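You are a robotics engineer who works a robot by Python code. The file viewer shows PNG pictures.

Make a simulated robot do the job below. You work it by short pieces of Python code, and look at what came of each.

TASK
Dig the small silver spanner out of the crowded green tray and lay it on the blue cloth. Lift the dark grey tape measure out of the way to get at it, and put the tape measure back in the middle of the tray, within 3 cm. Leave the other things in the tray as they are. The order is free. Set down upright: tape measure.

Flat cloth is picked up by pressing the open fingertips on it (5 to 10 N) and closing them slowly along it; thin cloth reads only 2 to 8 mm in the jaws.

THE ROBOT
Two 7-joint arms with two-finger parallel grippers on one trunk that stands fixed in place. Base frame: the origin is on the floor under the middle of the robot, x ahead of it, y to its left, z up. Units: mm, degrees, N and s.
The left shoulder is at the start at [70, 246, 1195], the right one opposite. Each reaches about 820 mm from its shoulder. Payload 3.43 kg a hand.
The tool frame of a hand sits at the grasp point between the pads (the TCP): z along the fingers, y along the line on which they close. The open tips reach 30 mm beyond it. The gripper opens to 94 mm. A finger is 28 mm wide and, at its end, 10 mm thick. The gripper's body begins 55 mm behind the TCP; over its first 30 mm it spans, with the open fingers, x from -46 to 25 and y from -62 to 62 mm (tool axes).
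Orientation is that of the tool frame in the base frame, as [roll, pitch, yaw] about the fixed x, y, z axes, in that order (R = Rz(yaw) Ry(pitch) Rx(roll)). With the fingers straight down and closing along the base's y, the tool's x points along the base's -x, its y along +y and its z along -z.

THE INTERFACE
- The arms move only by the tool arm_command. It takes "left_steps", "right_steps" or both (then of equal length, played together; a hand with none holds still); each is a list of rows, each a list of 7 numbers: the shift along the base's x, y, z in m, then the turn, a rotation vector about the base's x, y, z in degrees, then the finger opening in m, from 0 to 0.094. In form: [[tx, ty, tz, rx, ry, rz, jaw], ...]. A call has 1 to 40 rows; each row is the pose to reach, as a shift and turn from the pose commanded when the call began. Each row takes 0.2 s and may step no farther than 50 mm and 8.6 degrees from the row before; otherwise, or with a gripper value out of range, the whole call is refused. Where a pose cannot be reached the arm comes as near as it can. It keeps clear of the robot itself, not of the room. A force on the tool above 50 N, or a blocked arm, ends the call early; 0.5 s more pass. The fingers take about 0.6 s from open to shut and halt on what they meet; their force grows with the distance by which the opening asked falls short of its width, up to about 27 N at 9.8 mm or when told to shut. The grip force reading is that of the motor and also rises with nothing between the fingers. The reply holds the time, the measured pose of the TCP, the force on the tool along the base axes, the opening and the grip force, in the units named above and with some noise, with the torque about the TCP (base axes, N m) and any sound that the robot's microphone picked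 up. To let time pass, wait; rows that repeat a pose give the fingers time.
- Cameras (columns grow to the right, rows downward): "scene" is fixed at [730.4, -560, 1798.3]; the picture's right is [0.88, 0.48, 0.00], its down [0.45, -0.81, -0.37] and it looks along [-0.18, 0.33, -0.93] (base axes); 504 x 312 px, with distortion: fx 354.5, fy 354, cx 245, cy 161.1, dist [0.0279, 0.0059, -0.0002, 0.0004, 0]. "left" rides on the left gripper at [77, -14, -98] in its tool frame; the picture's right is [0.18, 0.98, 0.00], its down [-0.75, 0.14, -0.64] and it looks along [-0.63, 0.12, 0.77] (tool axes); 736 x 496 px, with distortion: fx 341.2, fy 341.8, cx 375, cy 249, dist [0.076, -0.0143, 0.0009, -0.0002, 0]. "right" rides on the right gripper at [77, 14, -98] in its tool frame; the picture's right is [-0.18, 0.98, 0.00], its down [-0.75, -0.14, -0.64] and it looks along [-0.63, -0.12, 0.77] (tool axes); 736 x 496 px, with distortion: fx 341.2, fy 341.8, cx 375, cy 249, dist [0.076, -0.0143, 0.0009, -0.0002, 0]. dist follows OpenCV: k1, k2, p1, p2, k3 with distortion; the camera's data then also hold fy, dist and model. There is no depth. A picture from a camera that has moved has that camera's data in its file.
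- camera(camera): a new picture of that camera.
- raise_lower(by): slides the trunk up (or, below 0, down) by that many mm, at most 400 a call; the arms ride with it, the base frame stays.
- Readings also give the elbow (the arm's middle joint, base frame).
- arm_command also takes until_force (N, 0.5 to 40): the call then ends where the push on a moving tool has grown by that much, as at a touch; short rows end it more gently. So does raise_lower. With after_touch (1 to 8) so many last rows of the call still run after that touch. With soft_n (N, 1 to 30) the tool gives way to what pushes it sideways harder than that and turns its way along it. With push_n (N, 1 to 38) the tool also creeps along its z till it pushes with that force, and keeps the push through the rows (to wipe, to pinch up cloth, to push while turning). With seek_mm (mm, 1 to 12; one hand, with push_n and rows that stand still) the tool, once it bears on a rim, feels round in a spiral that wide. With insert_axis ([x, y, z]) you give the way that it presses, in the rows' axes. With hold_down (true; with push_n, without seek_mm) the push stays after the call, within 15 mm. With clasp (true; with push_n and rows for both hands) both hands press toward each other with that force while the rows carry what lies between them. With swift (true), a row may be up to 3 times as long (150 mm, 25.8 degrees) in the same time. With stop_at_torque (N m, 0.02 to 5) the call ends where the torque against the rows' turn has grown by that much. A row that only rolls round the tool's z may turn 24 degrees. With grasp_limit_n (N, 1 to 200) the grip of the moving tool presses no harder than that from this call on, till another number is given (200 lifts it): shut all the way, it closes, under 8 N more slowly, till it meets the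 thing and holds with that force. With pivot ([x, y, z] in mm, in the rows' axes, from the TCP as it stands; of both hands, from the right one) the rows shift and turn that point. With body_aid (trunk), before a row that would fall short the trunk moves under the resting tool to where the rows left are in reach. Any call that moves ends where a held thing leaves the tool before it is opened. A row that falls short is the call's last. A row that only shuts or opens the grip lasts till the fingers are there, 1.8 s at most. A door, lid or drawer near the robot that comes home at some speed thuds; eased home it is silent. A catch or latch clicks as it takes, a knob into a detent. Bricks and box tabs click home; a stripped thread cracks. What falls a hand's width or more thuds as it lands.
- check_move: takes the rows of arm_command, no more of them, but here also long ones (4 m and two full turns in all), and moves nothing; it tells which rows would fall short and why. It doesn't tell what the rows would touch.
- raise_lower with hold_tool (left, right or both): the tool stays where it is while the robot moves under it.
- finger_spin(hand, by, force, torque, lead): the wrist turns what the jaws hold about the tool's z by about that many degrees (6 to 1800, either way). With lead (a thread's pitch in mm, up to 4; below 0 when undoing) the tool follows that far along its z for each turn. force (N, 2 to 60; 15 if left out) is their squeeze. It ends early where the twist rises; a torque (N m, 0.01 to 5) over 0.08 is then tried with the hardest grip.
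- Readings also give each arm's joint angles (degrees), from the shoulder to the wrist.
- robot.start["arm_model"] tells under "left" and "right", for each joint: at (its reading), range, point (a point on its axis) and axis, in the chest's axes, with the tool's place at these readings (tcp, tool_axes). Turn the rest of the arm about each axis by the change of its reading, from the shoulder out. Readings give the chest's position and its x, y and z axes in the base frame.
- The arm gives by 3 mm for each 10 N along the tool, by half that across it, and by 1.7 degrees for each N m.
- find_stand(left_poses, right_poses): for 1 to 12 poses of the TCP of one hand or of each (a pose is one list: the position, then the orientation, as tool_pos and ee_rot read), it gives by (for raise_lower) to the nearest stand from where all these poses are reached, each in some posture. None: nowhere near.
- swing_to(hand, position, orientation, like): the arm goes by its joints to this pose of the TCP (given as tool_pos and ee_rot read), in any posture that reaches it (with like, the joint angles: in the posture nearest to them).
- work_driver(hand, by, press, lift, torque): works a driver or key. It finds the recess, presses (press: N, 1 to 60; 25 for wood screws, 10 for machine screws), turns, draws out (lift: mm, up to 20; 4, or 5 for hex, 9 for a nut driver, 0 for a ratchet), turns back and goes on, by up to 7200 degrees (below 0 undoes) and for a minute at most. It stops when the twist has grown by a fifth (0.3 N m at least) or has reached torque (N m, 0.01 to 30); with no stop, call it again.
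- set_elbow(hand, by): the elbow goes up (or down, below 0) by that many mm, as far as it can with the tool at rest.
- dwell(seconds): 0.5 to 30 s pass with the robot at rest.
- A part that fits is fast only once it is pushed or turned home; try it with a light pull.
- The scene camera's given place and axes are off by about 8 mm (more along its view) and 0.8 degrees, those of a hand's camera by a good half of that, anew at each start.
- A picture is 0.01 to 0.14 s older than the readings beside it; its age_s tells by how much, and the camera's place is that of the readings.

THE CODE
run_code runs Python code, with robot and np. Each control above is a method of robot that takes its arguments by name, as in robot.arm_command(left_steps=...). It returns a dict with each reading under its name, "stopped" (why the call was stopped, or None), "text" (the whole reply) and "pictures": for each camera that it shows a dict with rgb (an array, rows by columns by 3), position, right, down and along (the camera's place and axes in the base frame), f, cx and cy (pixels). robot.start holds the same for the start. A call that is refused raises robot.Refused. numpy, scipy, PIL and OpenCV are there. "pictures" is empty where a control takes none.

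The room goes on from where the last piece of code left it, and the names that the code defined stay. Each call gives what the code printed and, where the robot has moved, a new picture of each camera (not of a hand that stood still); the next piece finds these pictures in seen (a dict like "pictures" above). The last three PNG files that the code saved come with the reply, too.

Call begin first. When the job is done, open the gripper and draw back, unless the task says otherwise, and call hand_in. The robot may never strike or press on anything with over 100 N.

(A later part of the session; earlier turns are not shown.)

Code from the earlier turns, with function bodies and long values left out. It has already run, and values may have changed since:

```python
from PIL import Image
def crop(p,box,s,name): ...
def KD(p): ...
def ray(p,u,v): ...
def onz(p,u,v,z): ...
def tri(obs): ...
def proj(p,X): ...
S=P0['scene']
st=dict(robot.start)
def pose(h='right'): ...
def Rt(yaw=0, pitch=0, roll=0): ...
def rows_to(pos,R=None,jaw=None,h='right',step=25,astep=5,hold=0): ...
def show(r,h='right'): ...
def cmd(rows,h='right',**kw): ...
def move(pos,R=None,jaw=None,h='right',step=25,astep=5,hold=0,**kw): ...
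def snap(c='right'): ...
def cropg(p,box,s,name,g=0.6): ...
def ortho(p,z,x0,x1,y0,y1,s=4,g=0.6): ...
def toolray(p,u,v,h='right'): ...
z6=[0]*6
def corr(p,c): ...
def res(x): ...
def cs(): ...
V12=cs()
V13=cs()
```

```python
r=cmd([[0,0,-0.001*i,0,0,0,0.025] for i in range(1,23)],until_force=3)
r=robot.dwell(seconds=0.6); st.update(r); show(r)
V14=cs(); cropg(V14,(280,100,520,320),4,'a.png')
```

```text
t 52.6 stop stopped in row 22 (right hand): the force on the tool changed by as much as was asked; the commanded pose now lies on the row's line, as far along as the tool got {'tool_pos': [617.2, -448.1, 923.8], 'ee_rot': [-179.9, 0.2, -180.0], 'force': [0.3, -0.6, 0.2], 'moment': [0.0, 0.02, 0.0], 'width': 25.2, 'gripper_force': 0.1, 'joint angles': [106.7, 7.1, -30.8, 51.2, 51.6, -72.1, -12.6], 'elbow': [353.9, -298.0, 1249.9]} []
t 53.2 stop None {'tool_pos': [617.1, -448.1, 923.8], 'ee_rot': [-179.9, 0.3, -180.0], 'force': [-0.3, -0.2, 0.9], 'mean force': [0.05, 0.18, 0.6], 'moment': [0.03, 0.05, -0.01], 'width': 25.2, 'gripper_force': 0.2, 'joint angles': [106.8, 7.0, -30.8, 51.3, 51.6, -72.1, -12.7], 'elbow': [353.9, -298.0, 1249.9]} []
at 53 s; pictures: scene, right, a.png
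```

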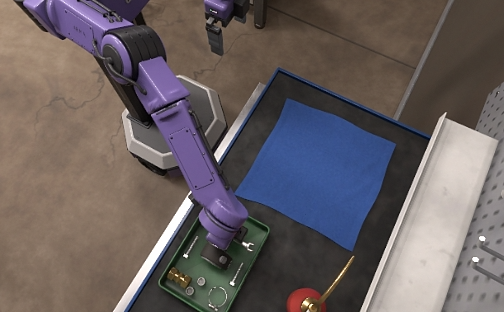

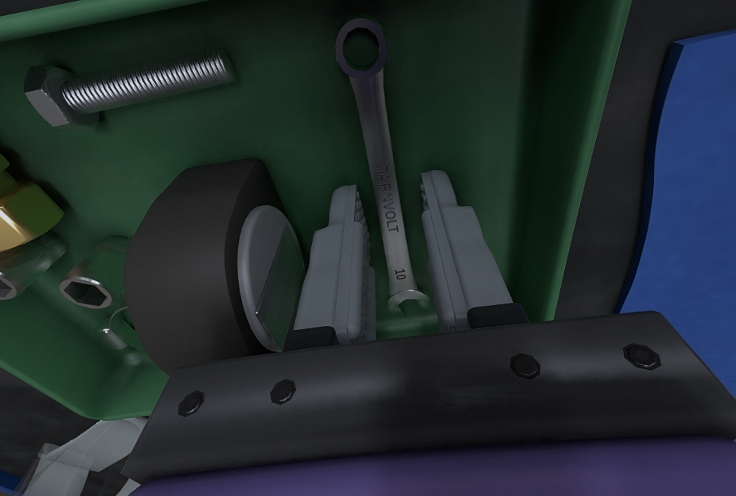

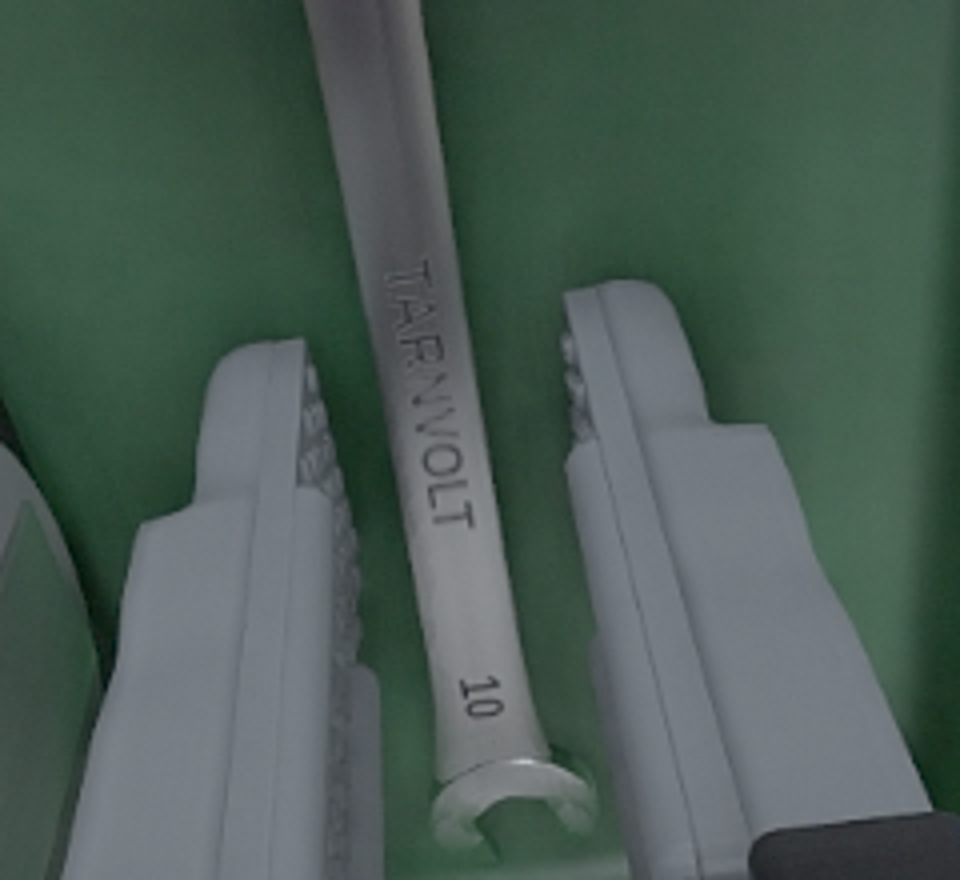

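```python
r=cmd([z6+[w/1000] for w in (21,17,13,9,5,0,0,0)])
ps,Rs=pose()
if 4<st['right_width']<14:
    r=cmd([[0,0,0.003*i,0,0,0,0.0] for i in range(1,8)]+[[0,0,0.021,0,0,0,0.0]]*3)
V15=cs(); cropg(V15,(280,0,520,330),3,'a.png')
```

```text
t 55.7 stop None {'tool_pos': [617.5, -448.3, 923.9], 'ee_rot': [-179.9, 0.2, -180.0], 'force': [-0.7, -0.2, 1.9], 'mean force': [-0.13, 0.23, 0.66], 'moment': [0.02, 0.03, 0.0], 'width': 10.1, 'gripper_force': 24.7, 'joint angles': [106.7, 7.1, -30.8, 51.0, 51.6, -72.3, -12.5], 'elbow': [353.9, -298.0, 1249.9]} []
t 57.8 stop None {'tool_pos': [619.2, -449.1, 944.4], 'ee_rot': [-179.9, 0.2, -180.0], 'force': [-0.1, -0.3, 0.0], 'mean force': [-0.04, 0.04, -0.16], 'moment': [0.01, -0.03, -0.01], 'width': 10.1, 'gripper_force': 25.5, 'joint angles': [109.0, 6.9, -30.9, 51.8, 51.1, -74.0, -11.6], 'elbow': [347.6, -296.3, 1262.5]} []
at 58 s; pictures: scene, right, a.png
```

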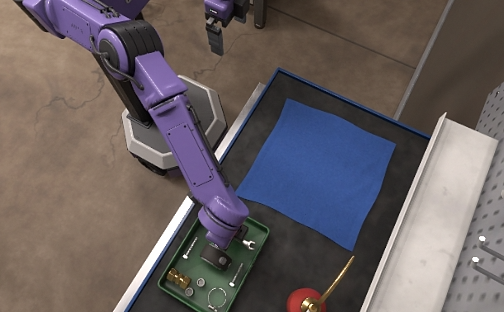

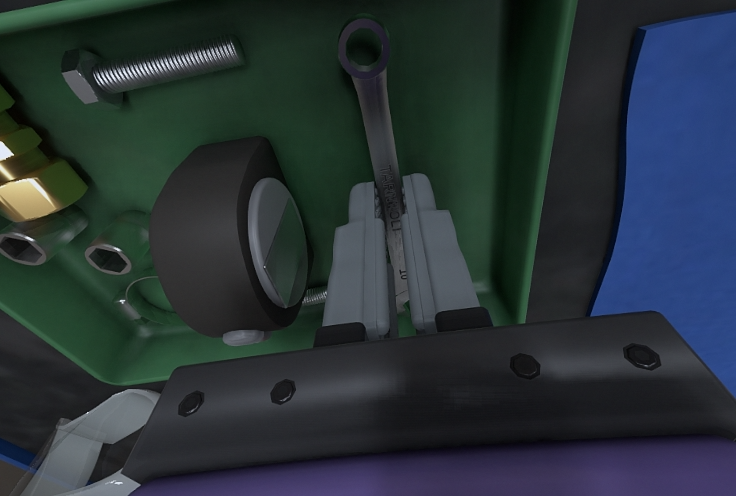

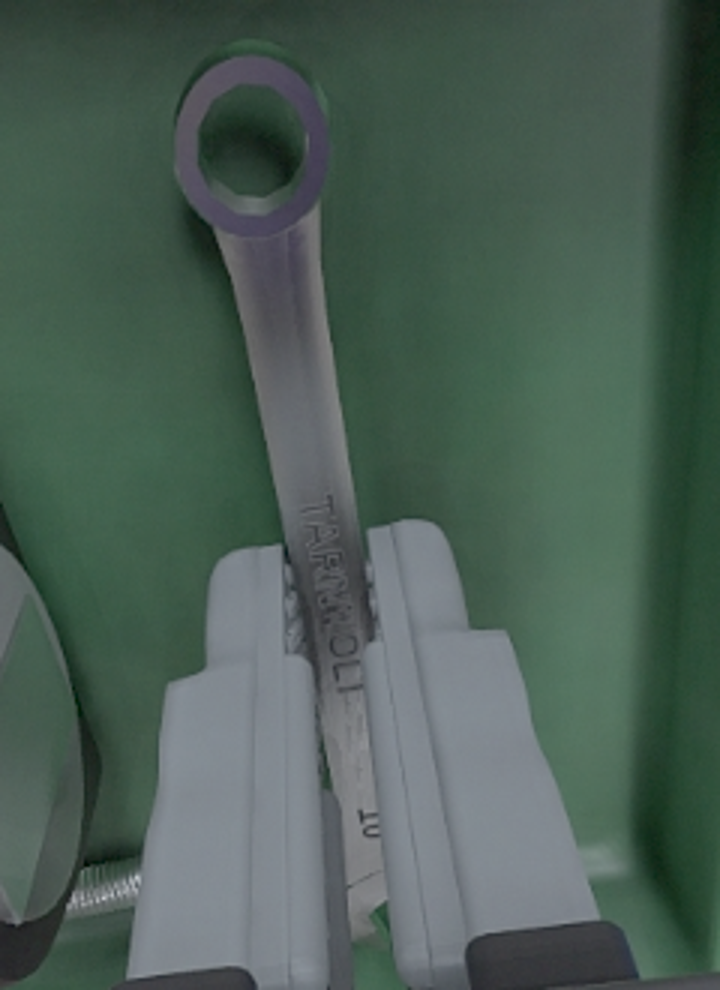

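```python
r=move([619,-448,1010],step=8,hold=2)
lr=rows_to([400,80,1149],h='left',step=25)
print(robot.check_move(left_steps=lr)['text'])
r=cmd(lr,h='left')
for u,v in [(234.4,194),(287,99),(396,145),(352,251)]: print(onz(S,u,v,892).round())
for tgt in ([690,-200,1000],[680,-200,1000],[680,-200,920],[670,-200,1000]):
    print(tgt,robot.check_move(right_steps=rows_to(tgt))['text'])
```

```text
t 60.2 stop None {'tool_pos': [618.1, -447.4, 1009.5], 'ee_rot': [-179.9, 0.2, -180.0], 'force': [1.2, 0.1, -0.1], 'mean force': [-0.19, 0.24, -0.31], 'moment': [-0.04, 0.0, 0.0], 'width': 10.1, 'gripper_force': 25.5, 'joint angles': [116.9, 6.2, -31.2, 54.0, 49.8, -80.2, -8.4], 'elbow': [337.6, -289.3, 1301.3]} []
every row is in reach
t 62.2 stop None {'tool_pos': [399.5, 79.6, 1148.8], 'ee_rot': [-179.9, 0.0, -180.0], 'force': [1.0, 0.6, 0.6], 'moment': [-0.02, 0.01, 0.01], 'width': 94.0, 'gripper_force': 0.1, 'joint angles': [156.7, 21.1, 45.5, 113.0, -10.8, -80.4, 77.2], 'elbow': [197.9, 331.7, 1442.4]} []
[ 577. -338.  892.]
[570.  -9. 892.]
[902.   3. 892.]
[ 906. -326.  892.]
[690, -200, 1000] every row is in reach
[680, -200, 1000] every row is in reach
[680, -200, 920] every row is in reach
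[670, -200, 1000] every row is in reach
at 62 s; pictures: scene, right, left
```

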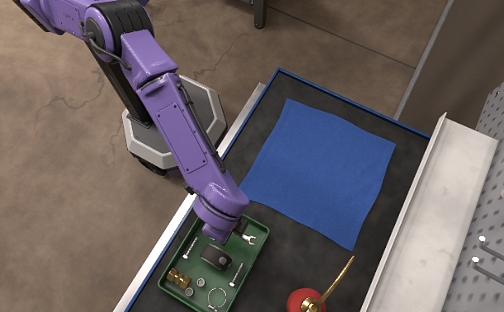

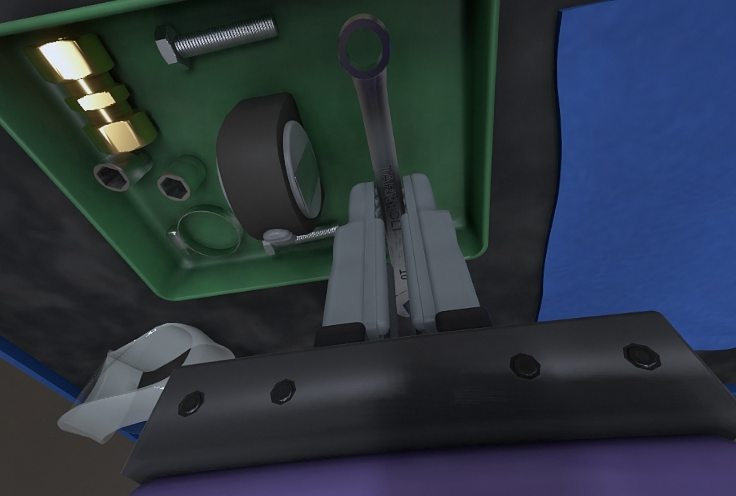

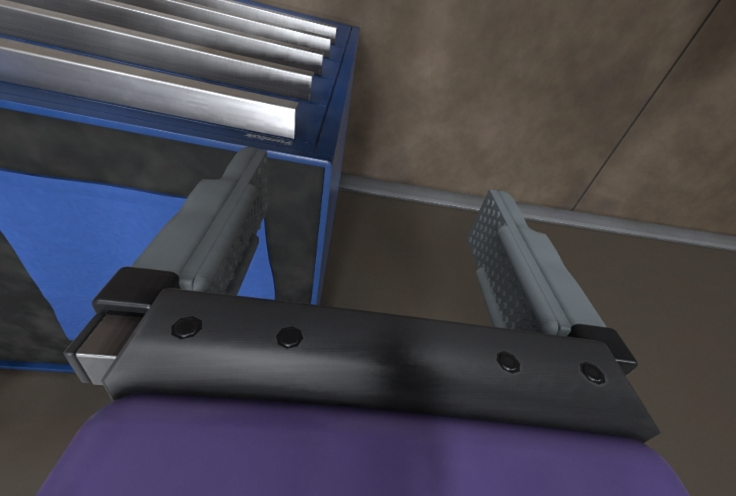

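```python
r=move([682,-195,1005],Rt(),step=15,hold=2)
r=move([682,-195,945],Rt(),step=8,hold=2,until_force=4)
```

```text
t 66.3 stop None {'tool_pos': [681.9, -195.1, 1003.7], 'ee_rot': [-179.9, 0.2, -180.0], 'force': [-0.2, 0.3, -0.6], 'mean force': [0.15, 0.77, -0.18], 'moment': [0.01, 0.01, -0.01], 'width': 10.1, 'gripper_force': 25.4, 'joint angles': [107.7, -12.3, -21.9, 35.2, 51.7, -89.4, 24.2], 'elbow': [347.0, -194.4, 1254.2]} []
t 69.2 stop None {'tool_pos': [683.2, -195.7, 946.5], 'ee_rot': [-179.9, 0.2, -180.0], 'force': [0.2, 0.1, -0.4], 'mean force': [-0.14, 0.11, -1.05], 'moment': [0.01, -0.02, -0.01], 'width': 10.1, 'gripper_force': 25.1, 'joint angles': [100.4, -11.6, -22.2, 31.7, 49.6, -84.3, 22.9], 'elbow': [354.5, -196.8, 1218.7]} []
at 69 s; pictures: scene, right
```

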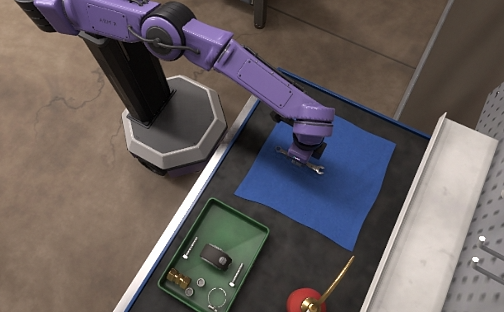

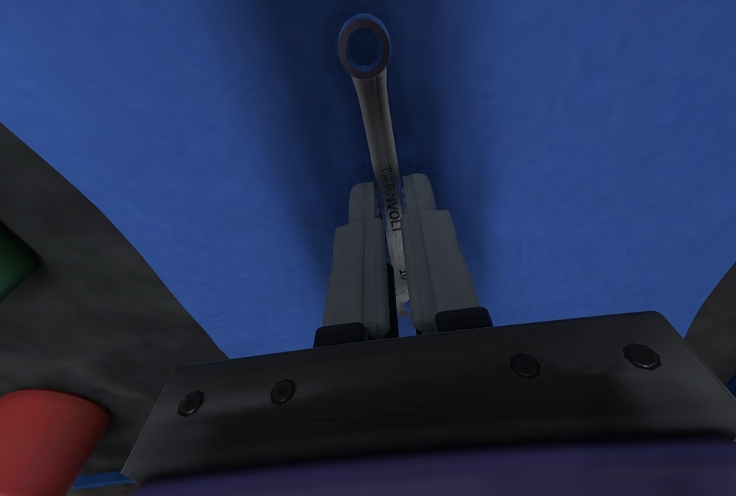

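```python
r=cmd([[0,0,-0.001*i,0,0,0,0.0] for i in range(1,31)],until_force=2.5)
r=robot.dwell(seconds=0.6); st.update(r); show(r)
V16=cs()
```

```text
t 74.8 stop stopped in row 26 (right hand): the force on the tool changed by as much as was asked; the commanded pose now lies on the row's line, as far along as the tool got {'tool_pos': [682.0, -194.9, 924.0], 'ee_rot': [-179.9, 0.2, -180.0], 'force': [-0.9, -0.8, 1.3], 'moment': [0.0, 0.0, 0.01], 'width': 10.1, 'gripper_force': 25.1, 'joint angles': [97.2, -11.0, -22.2, 29.2, 48.8, -83.1, 23.0], 'elbow': [359.2, -205.8, 1201.8]} []
t 75.4 stop None {'tool_pos': [682.0, -194.9, 924.0], 'ee_rot': [-179.9, 0.2, -180.0], 'force': [-0.2, -0.3, 1.9], 'mean force': [0.11, -0.37, 1.45], 'moment': [0.02, -0.03, 0.03], 'width': 10.1, 'gripper_force': 24.7, 'joint angles': [97.2, -11.0, -22.2, 29.2, 48.8, -83.1, 23.0], 'elbow': [359.2, -205.8, 1201.8]} []
at 75 s; pictures: scene, right
```

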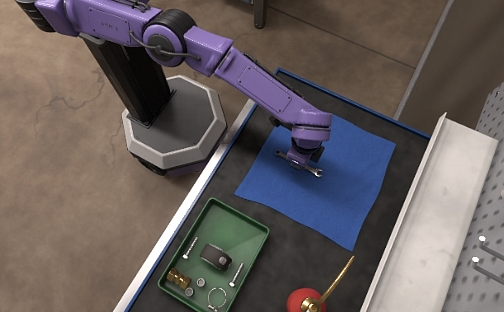

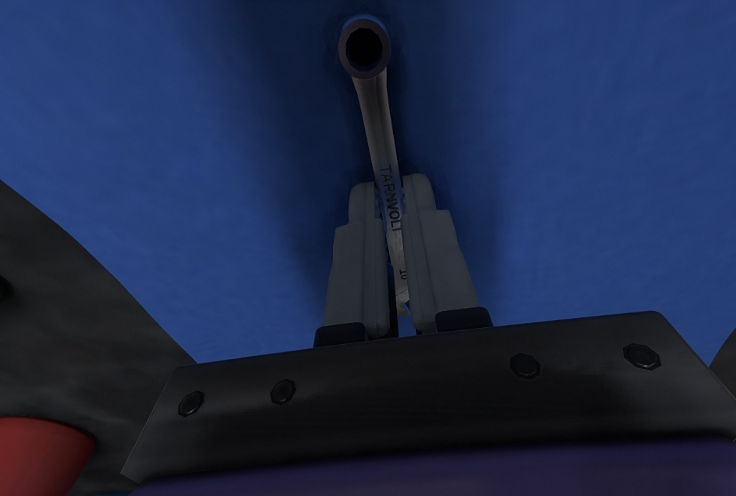

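```python
r=cmd([[0,0,0.0005,0,0,0,w/1000] for w in (0,4,8,12,16,20,24,24)])
r=cmd([[0,0,0.003*i,0,0,0,0.024] for i in range(1,8)])
r=move([670,-195,1030],Rt(),step=12,jaw=0.024)
r=move([640,-220,1050],Rt(),step=15,jaw=0.094,hold=2)
V17=cs()
```

```text
t 82.0 stop None {'tool_pos': [682.4, -194.3, 924.6], 'ee_rot': [-180.0, 0.2, -180.0], 'force': [-0.5, 0.3, 0.9], 'mean force': [-0.02, 0.09, 0.46], 'moment': [0.01, 0.04, 0.01], 'width': 23.6, 'gripper_force': 0.0, 'joint angles': [97.6, -11.1, -22.1, 30.0, 48.7, -82.7, 22.6], 'elbow': [357.3, -202.8, 1205.0]} []
t 83.8 stop None {'tool_pos': [682.3, -194.9, 945.5], 'ee_rot': [-180.0, 0.2, -180.0], 'force': [-0.5, 0.1, 0.0], 'moment': [-0.01, 0.02, 0.0], 'width': 23.4, 'gripper_force': 0.1, 'joint angles': [100.4, -11.3, -21.5, 31.7, 48.9, -84.2, 22.9], 'elbow': [354.4, -202.7, 1219.4]} []
t 86.2 stop None {'tool_pos': [669.9, -196.4, 1029.1], 'ee_rot': [179.8, -0.3, -180.0], 'force': [0.2, 0.7, 0.2], 'moment': [0.0, 0.0, 0.0], 'width': 23.4, 'gripper_force': 0.0, 'joint angles': [114.0, -12.7, -18.7, 42.3, 49.5, -89.0, 23.2], 'elbow': [340.4, -193.2, 1284.8]} []
t 87.3 stop None {'tool_pos': [639.1, -219.3, 1051.6], 'ee_rot': [-179.8, 0.0, -179.8], 'force': [-0.8, 0.5, 0.0], 'mean force': [-0.75, -0.24, -0.25], 'moment': [0.01, 0.02, 0.0], 'width': 93.8, 'gripper_force': 0.0, 'joint angles': [125.3, -13.5, -16.7, 59.7, 46.2, -81.6, 15.6], 'elbow': [319.7, -186.8, 1336.6]} []
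at 87 s; pictures: scene, right
```

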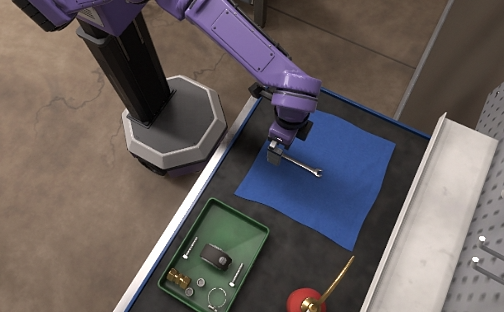

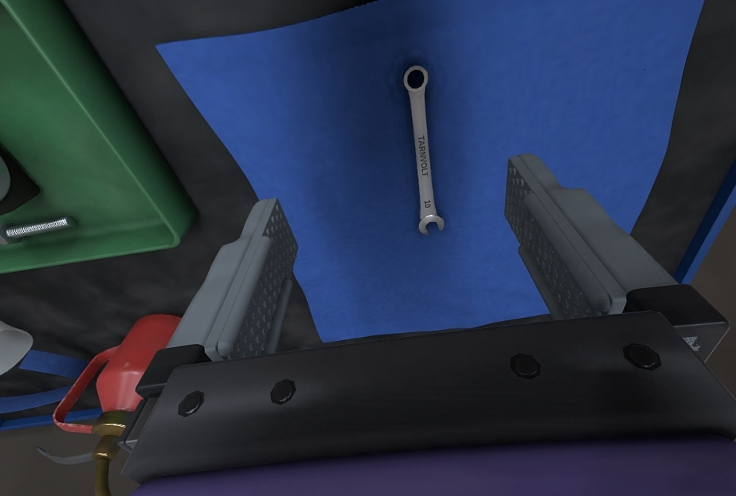

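```python
r=move([580,-505,1090],Rt(0,12),step=25,hold=3)
V18=cs()
Image.fromarray(ortho(V18,931,520,720,-650,-370)).save('a.png')
r=move([400,-450,1180],Rt(),step=25,hold=2)
S2=snap('scene')
Image.fromarray(np.hstack([ortho(S,897,520,720,-640,-360,s=2.5,g=1) if False else ortho(S,897,520,720,-640,-360,s=3,g=1),ortho(S2,897,520,720,-640,-360,s=3,g=1)])).save('b.png')
```

```text
t 90.4 stop None {'tool_pos': [580.1, -504.1, 1092.1], 'ee_rot': [179.9, -11.8, 179.7], 'force': [-0.6, 0.0, -0.1], 'mean force': [-0.09, -0.52, 0.51], 'moment': [0.0, 0.01, 0.0], 'width': 93.8, 'gripper_force': 0.1, 'joint angles': [117.7, 19.1, -21.8, 34.8, 42.6, -113.0, 9.4], 'elbow': [324.0, -351.3, 1298.3]} []
t 93.0 stop None {'tool_pos': [401.0, -450.2, 1177.6], 'ee_rot': [-179.9, -0.4, 179.9], 'force': [-0.2, 0.4, 0.1], 'mean force': [-0.37, 0.3, -0.14], 'moment': [-0.02, -0.01, 0.01], 'width': 93.8, 'gripper_force': 0.1, 'joint angles': [166.2, -5.2, -38.7, 105.4, 36.1, -80.1, -19.5], 'elbow': [159.6, -237.9, 1469.5]} []
at 93 s; pictures: scene, right, a.png, b.png
```

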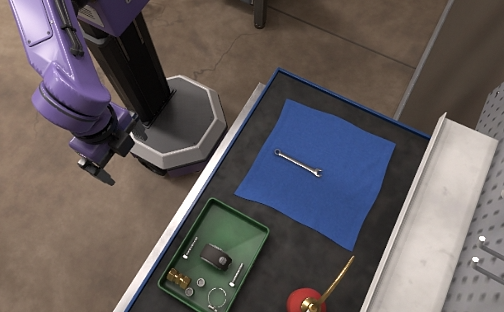

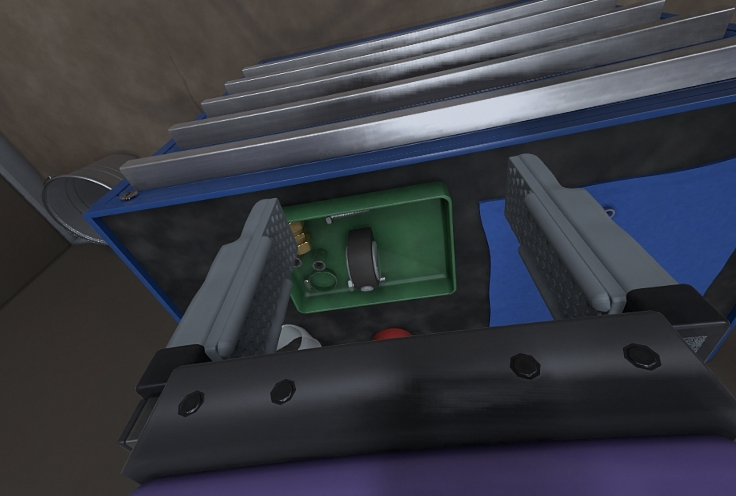

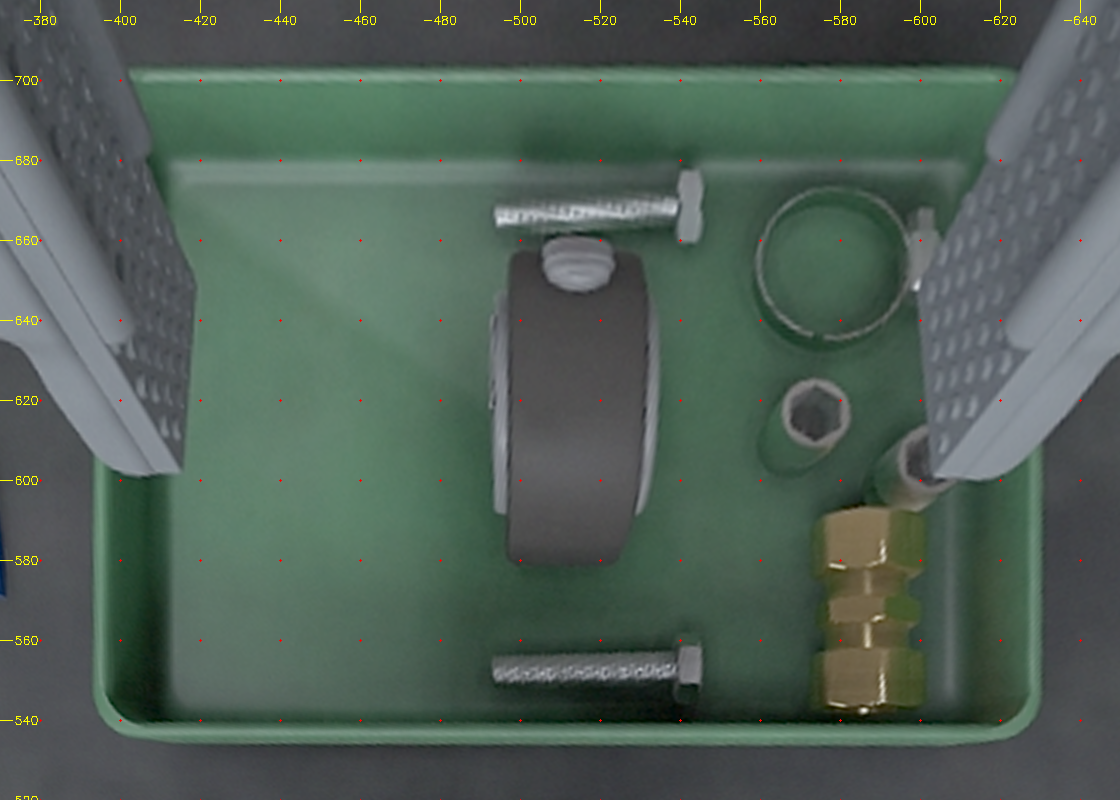

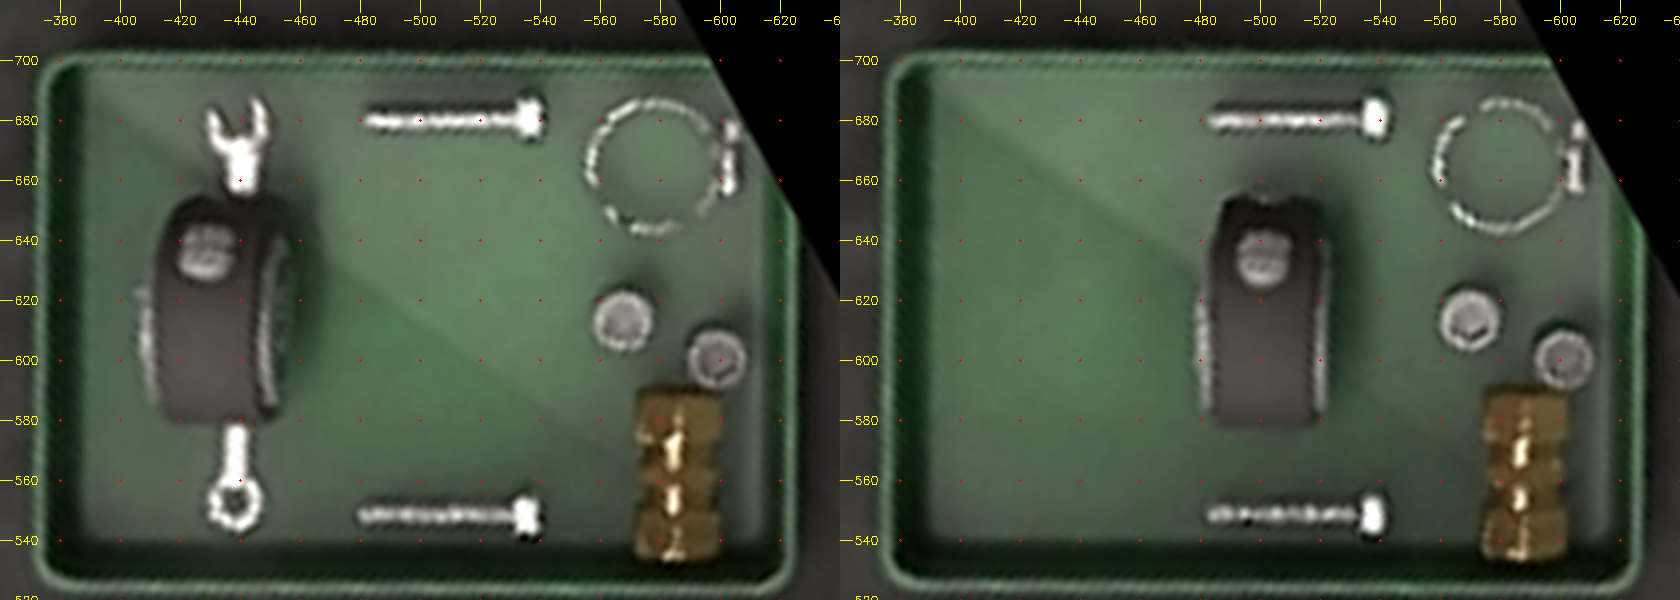

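Request:
hand_in()

```text
Handed in.
```

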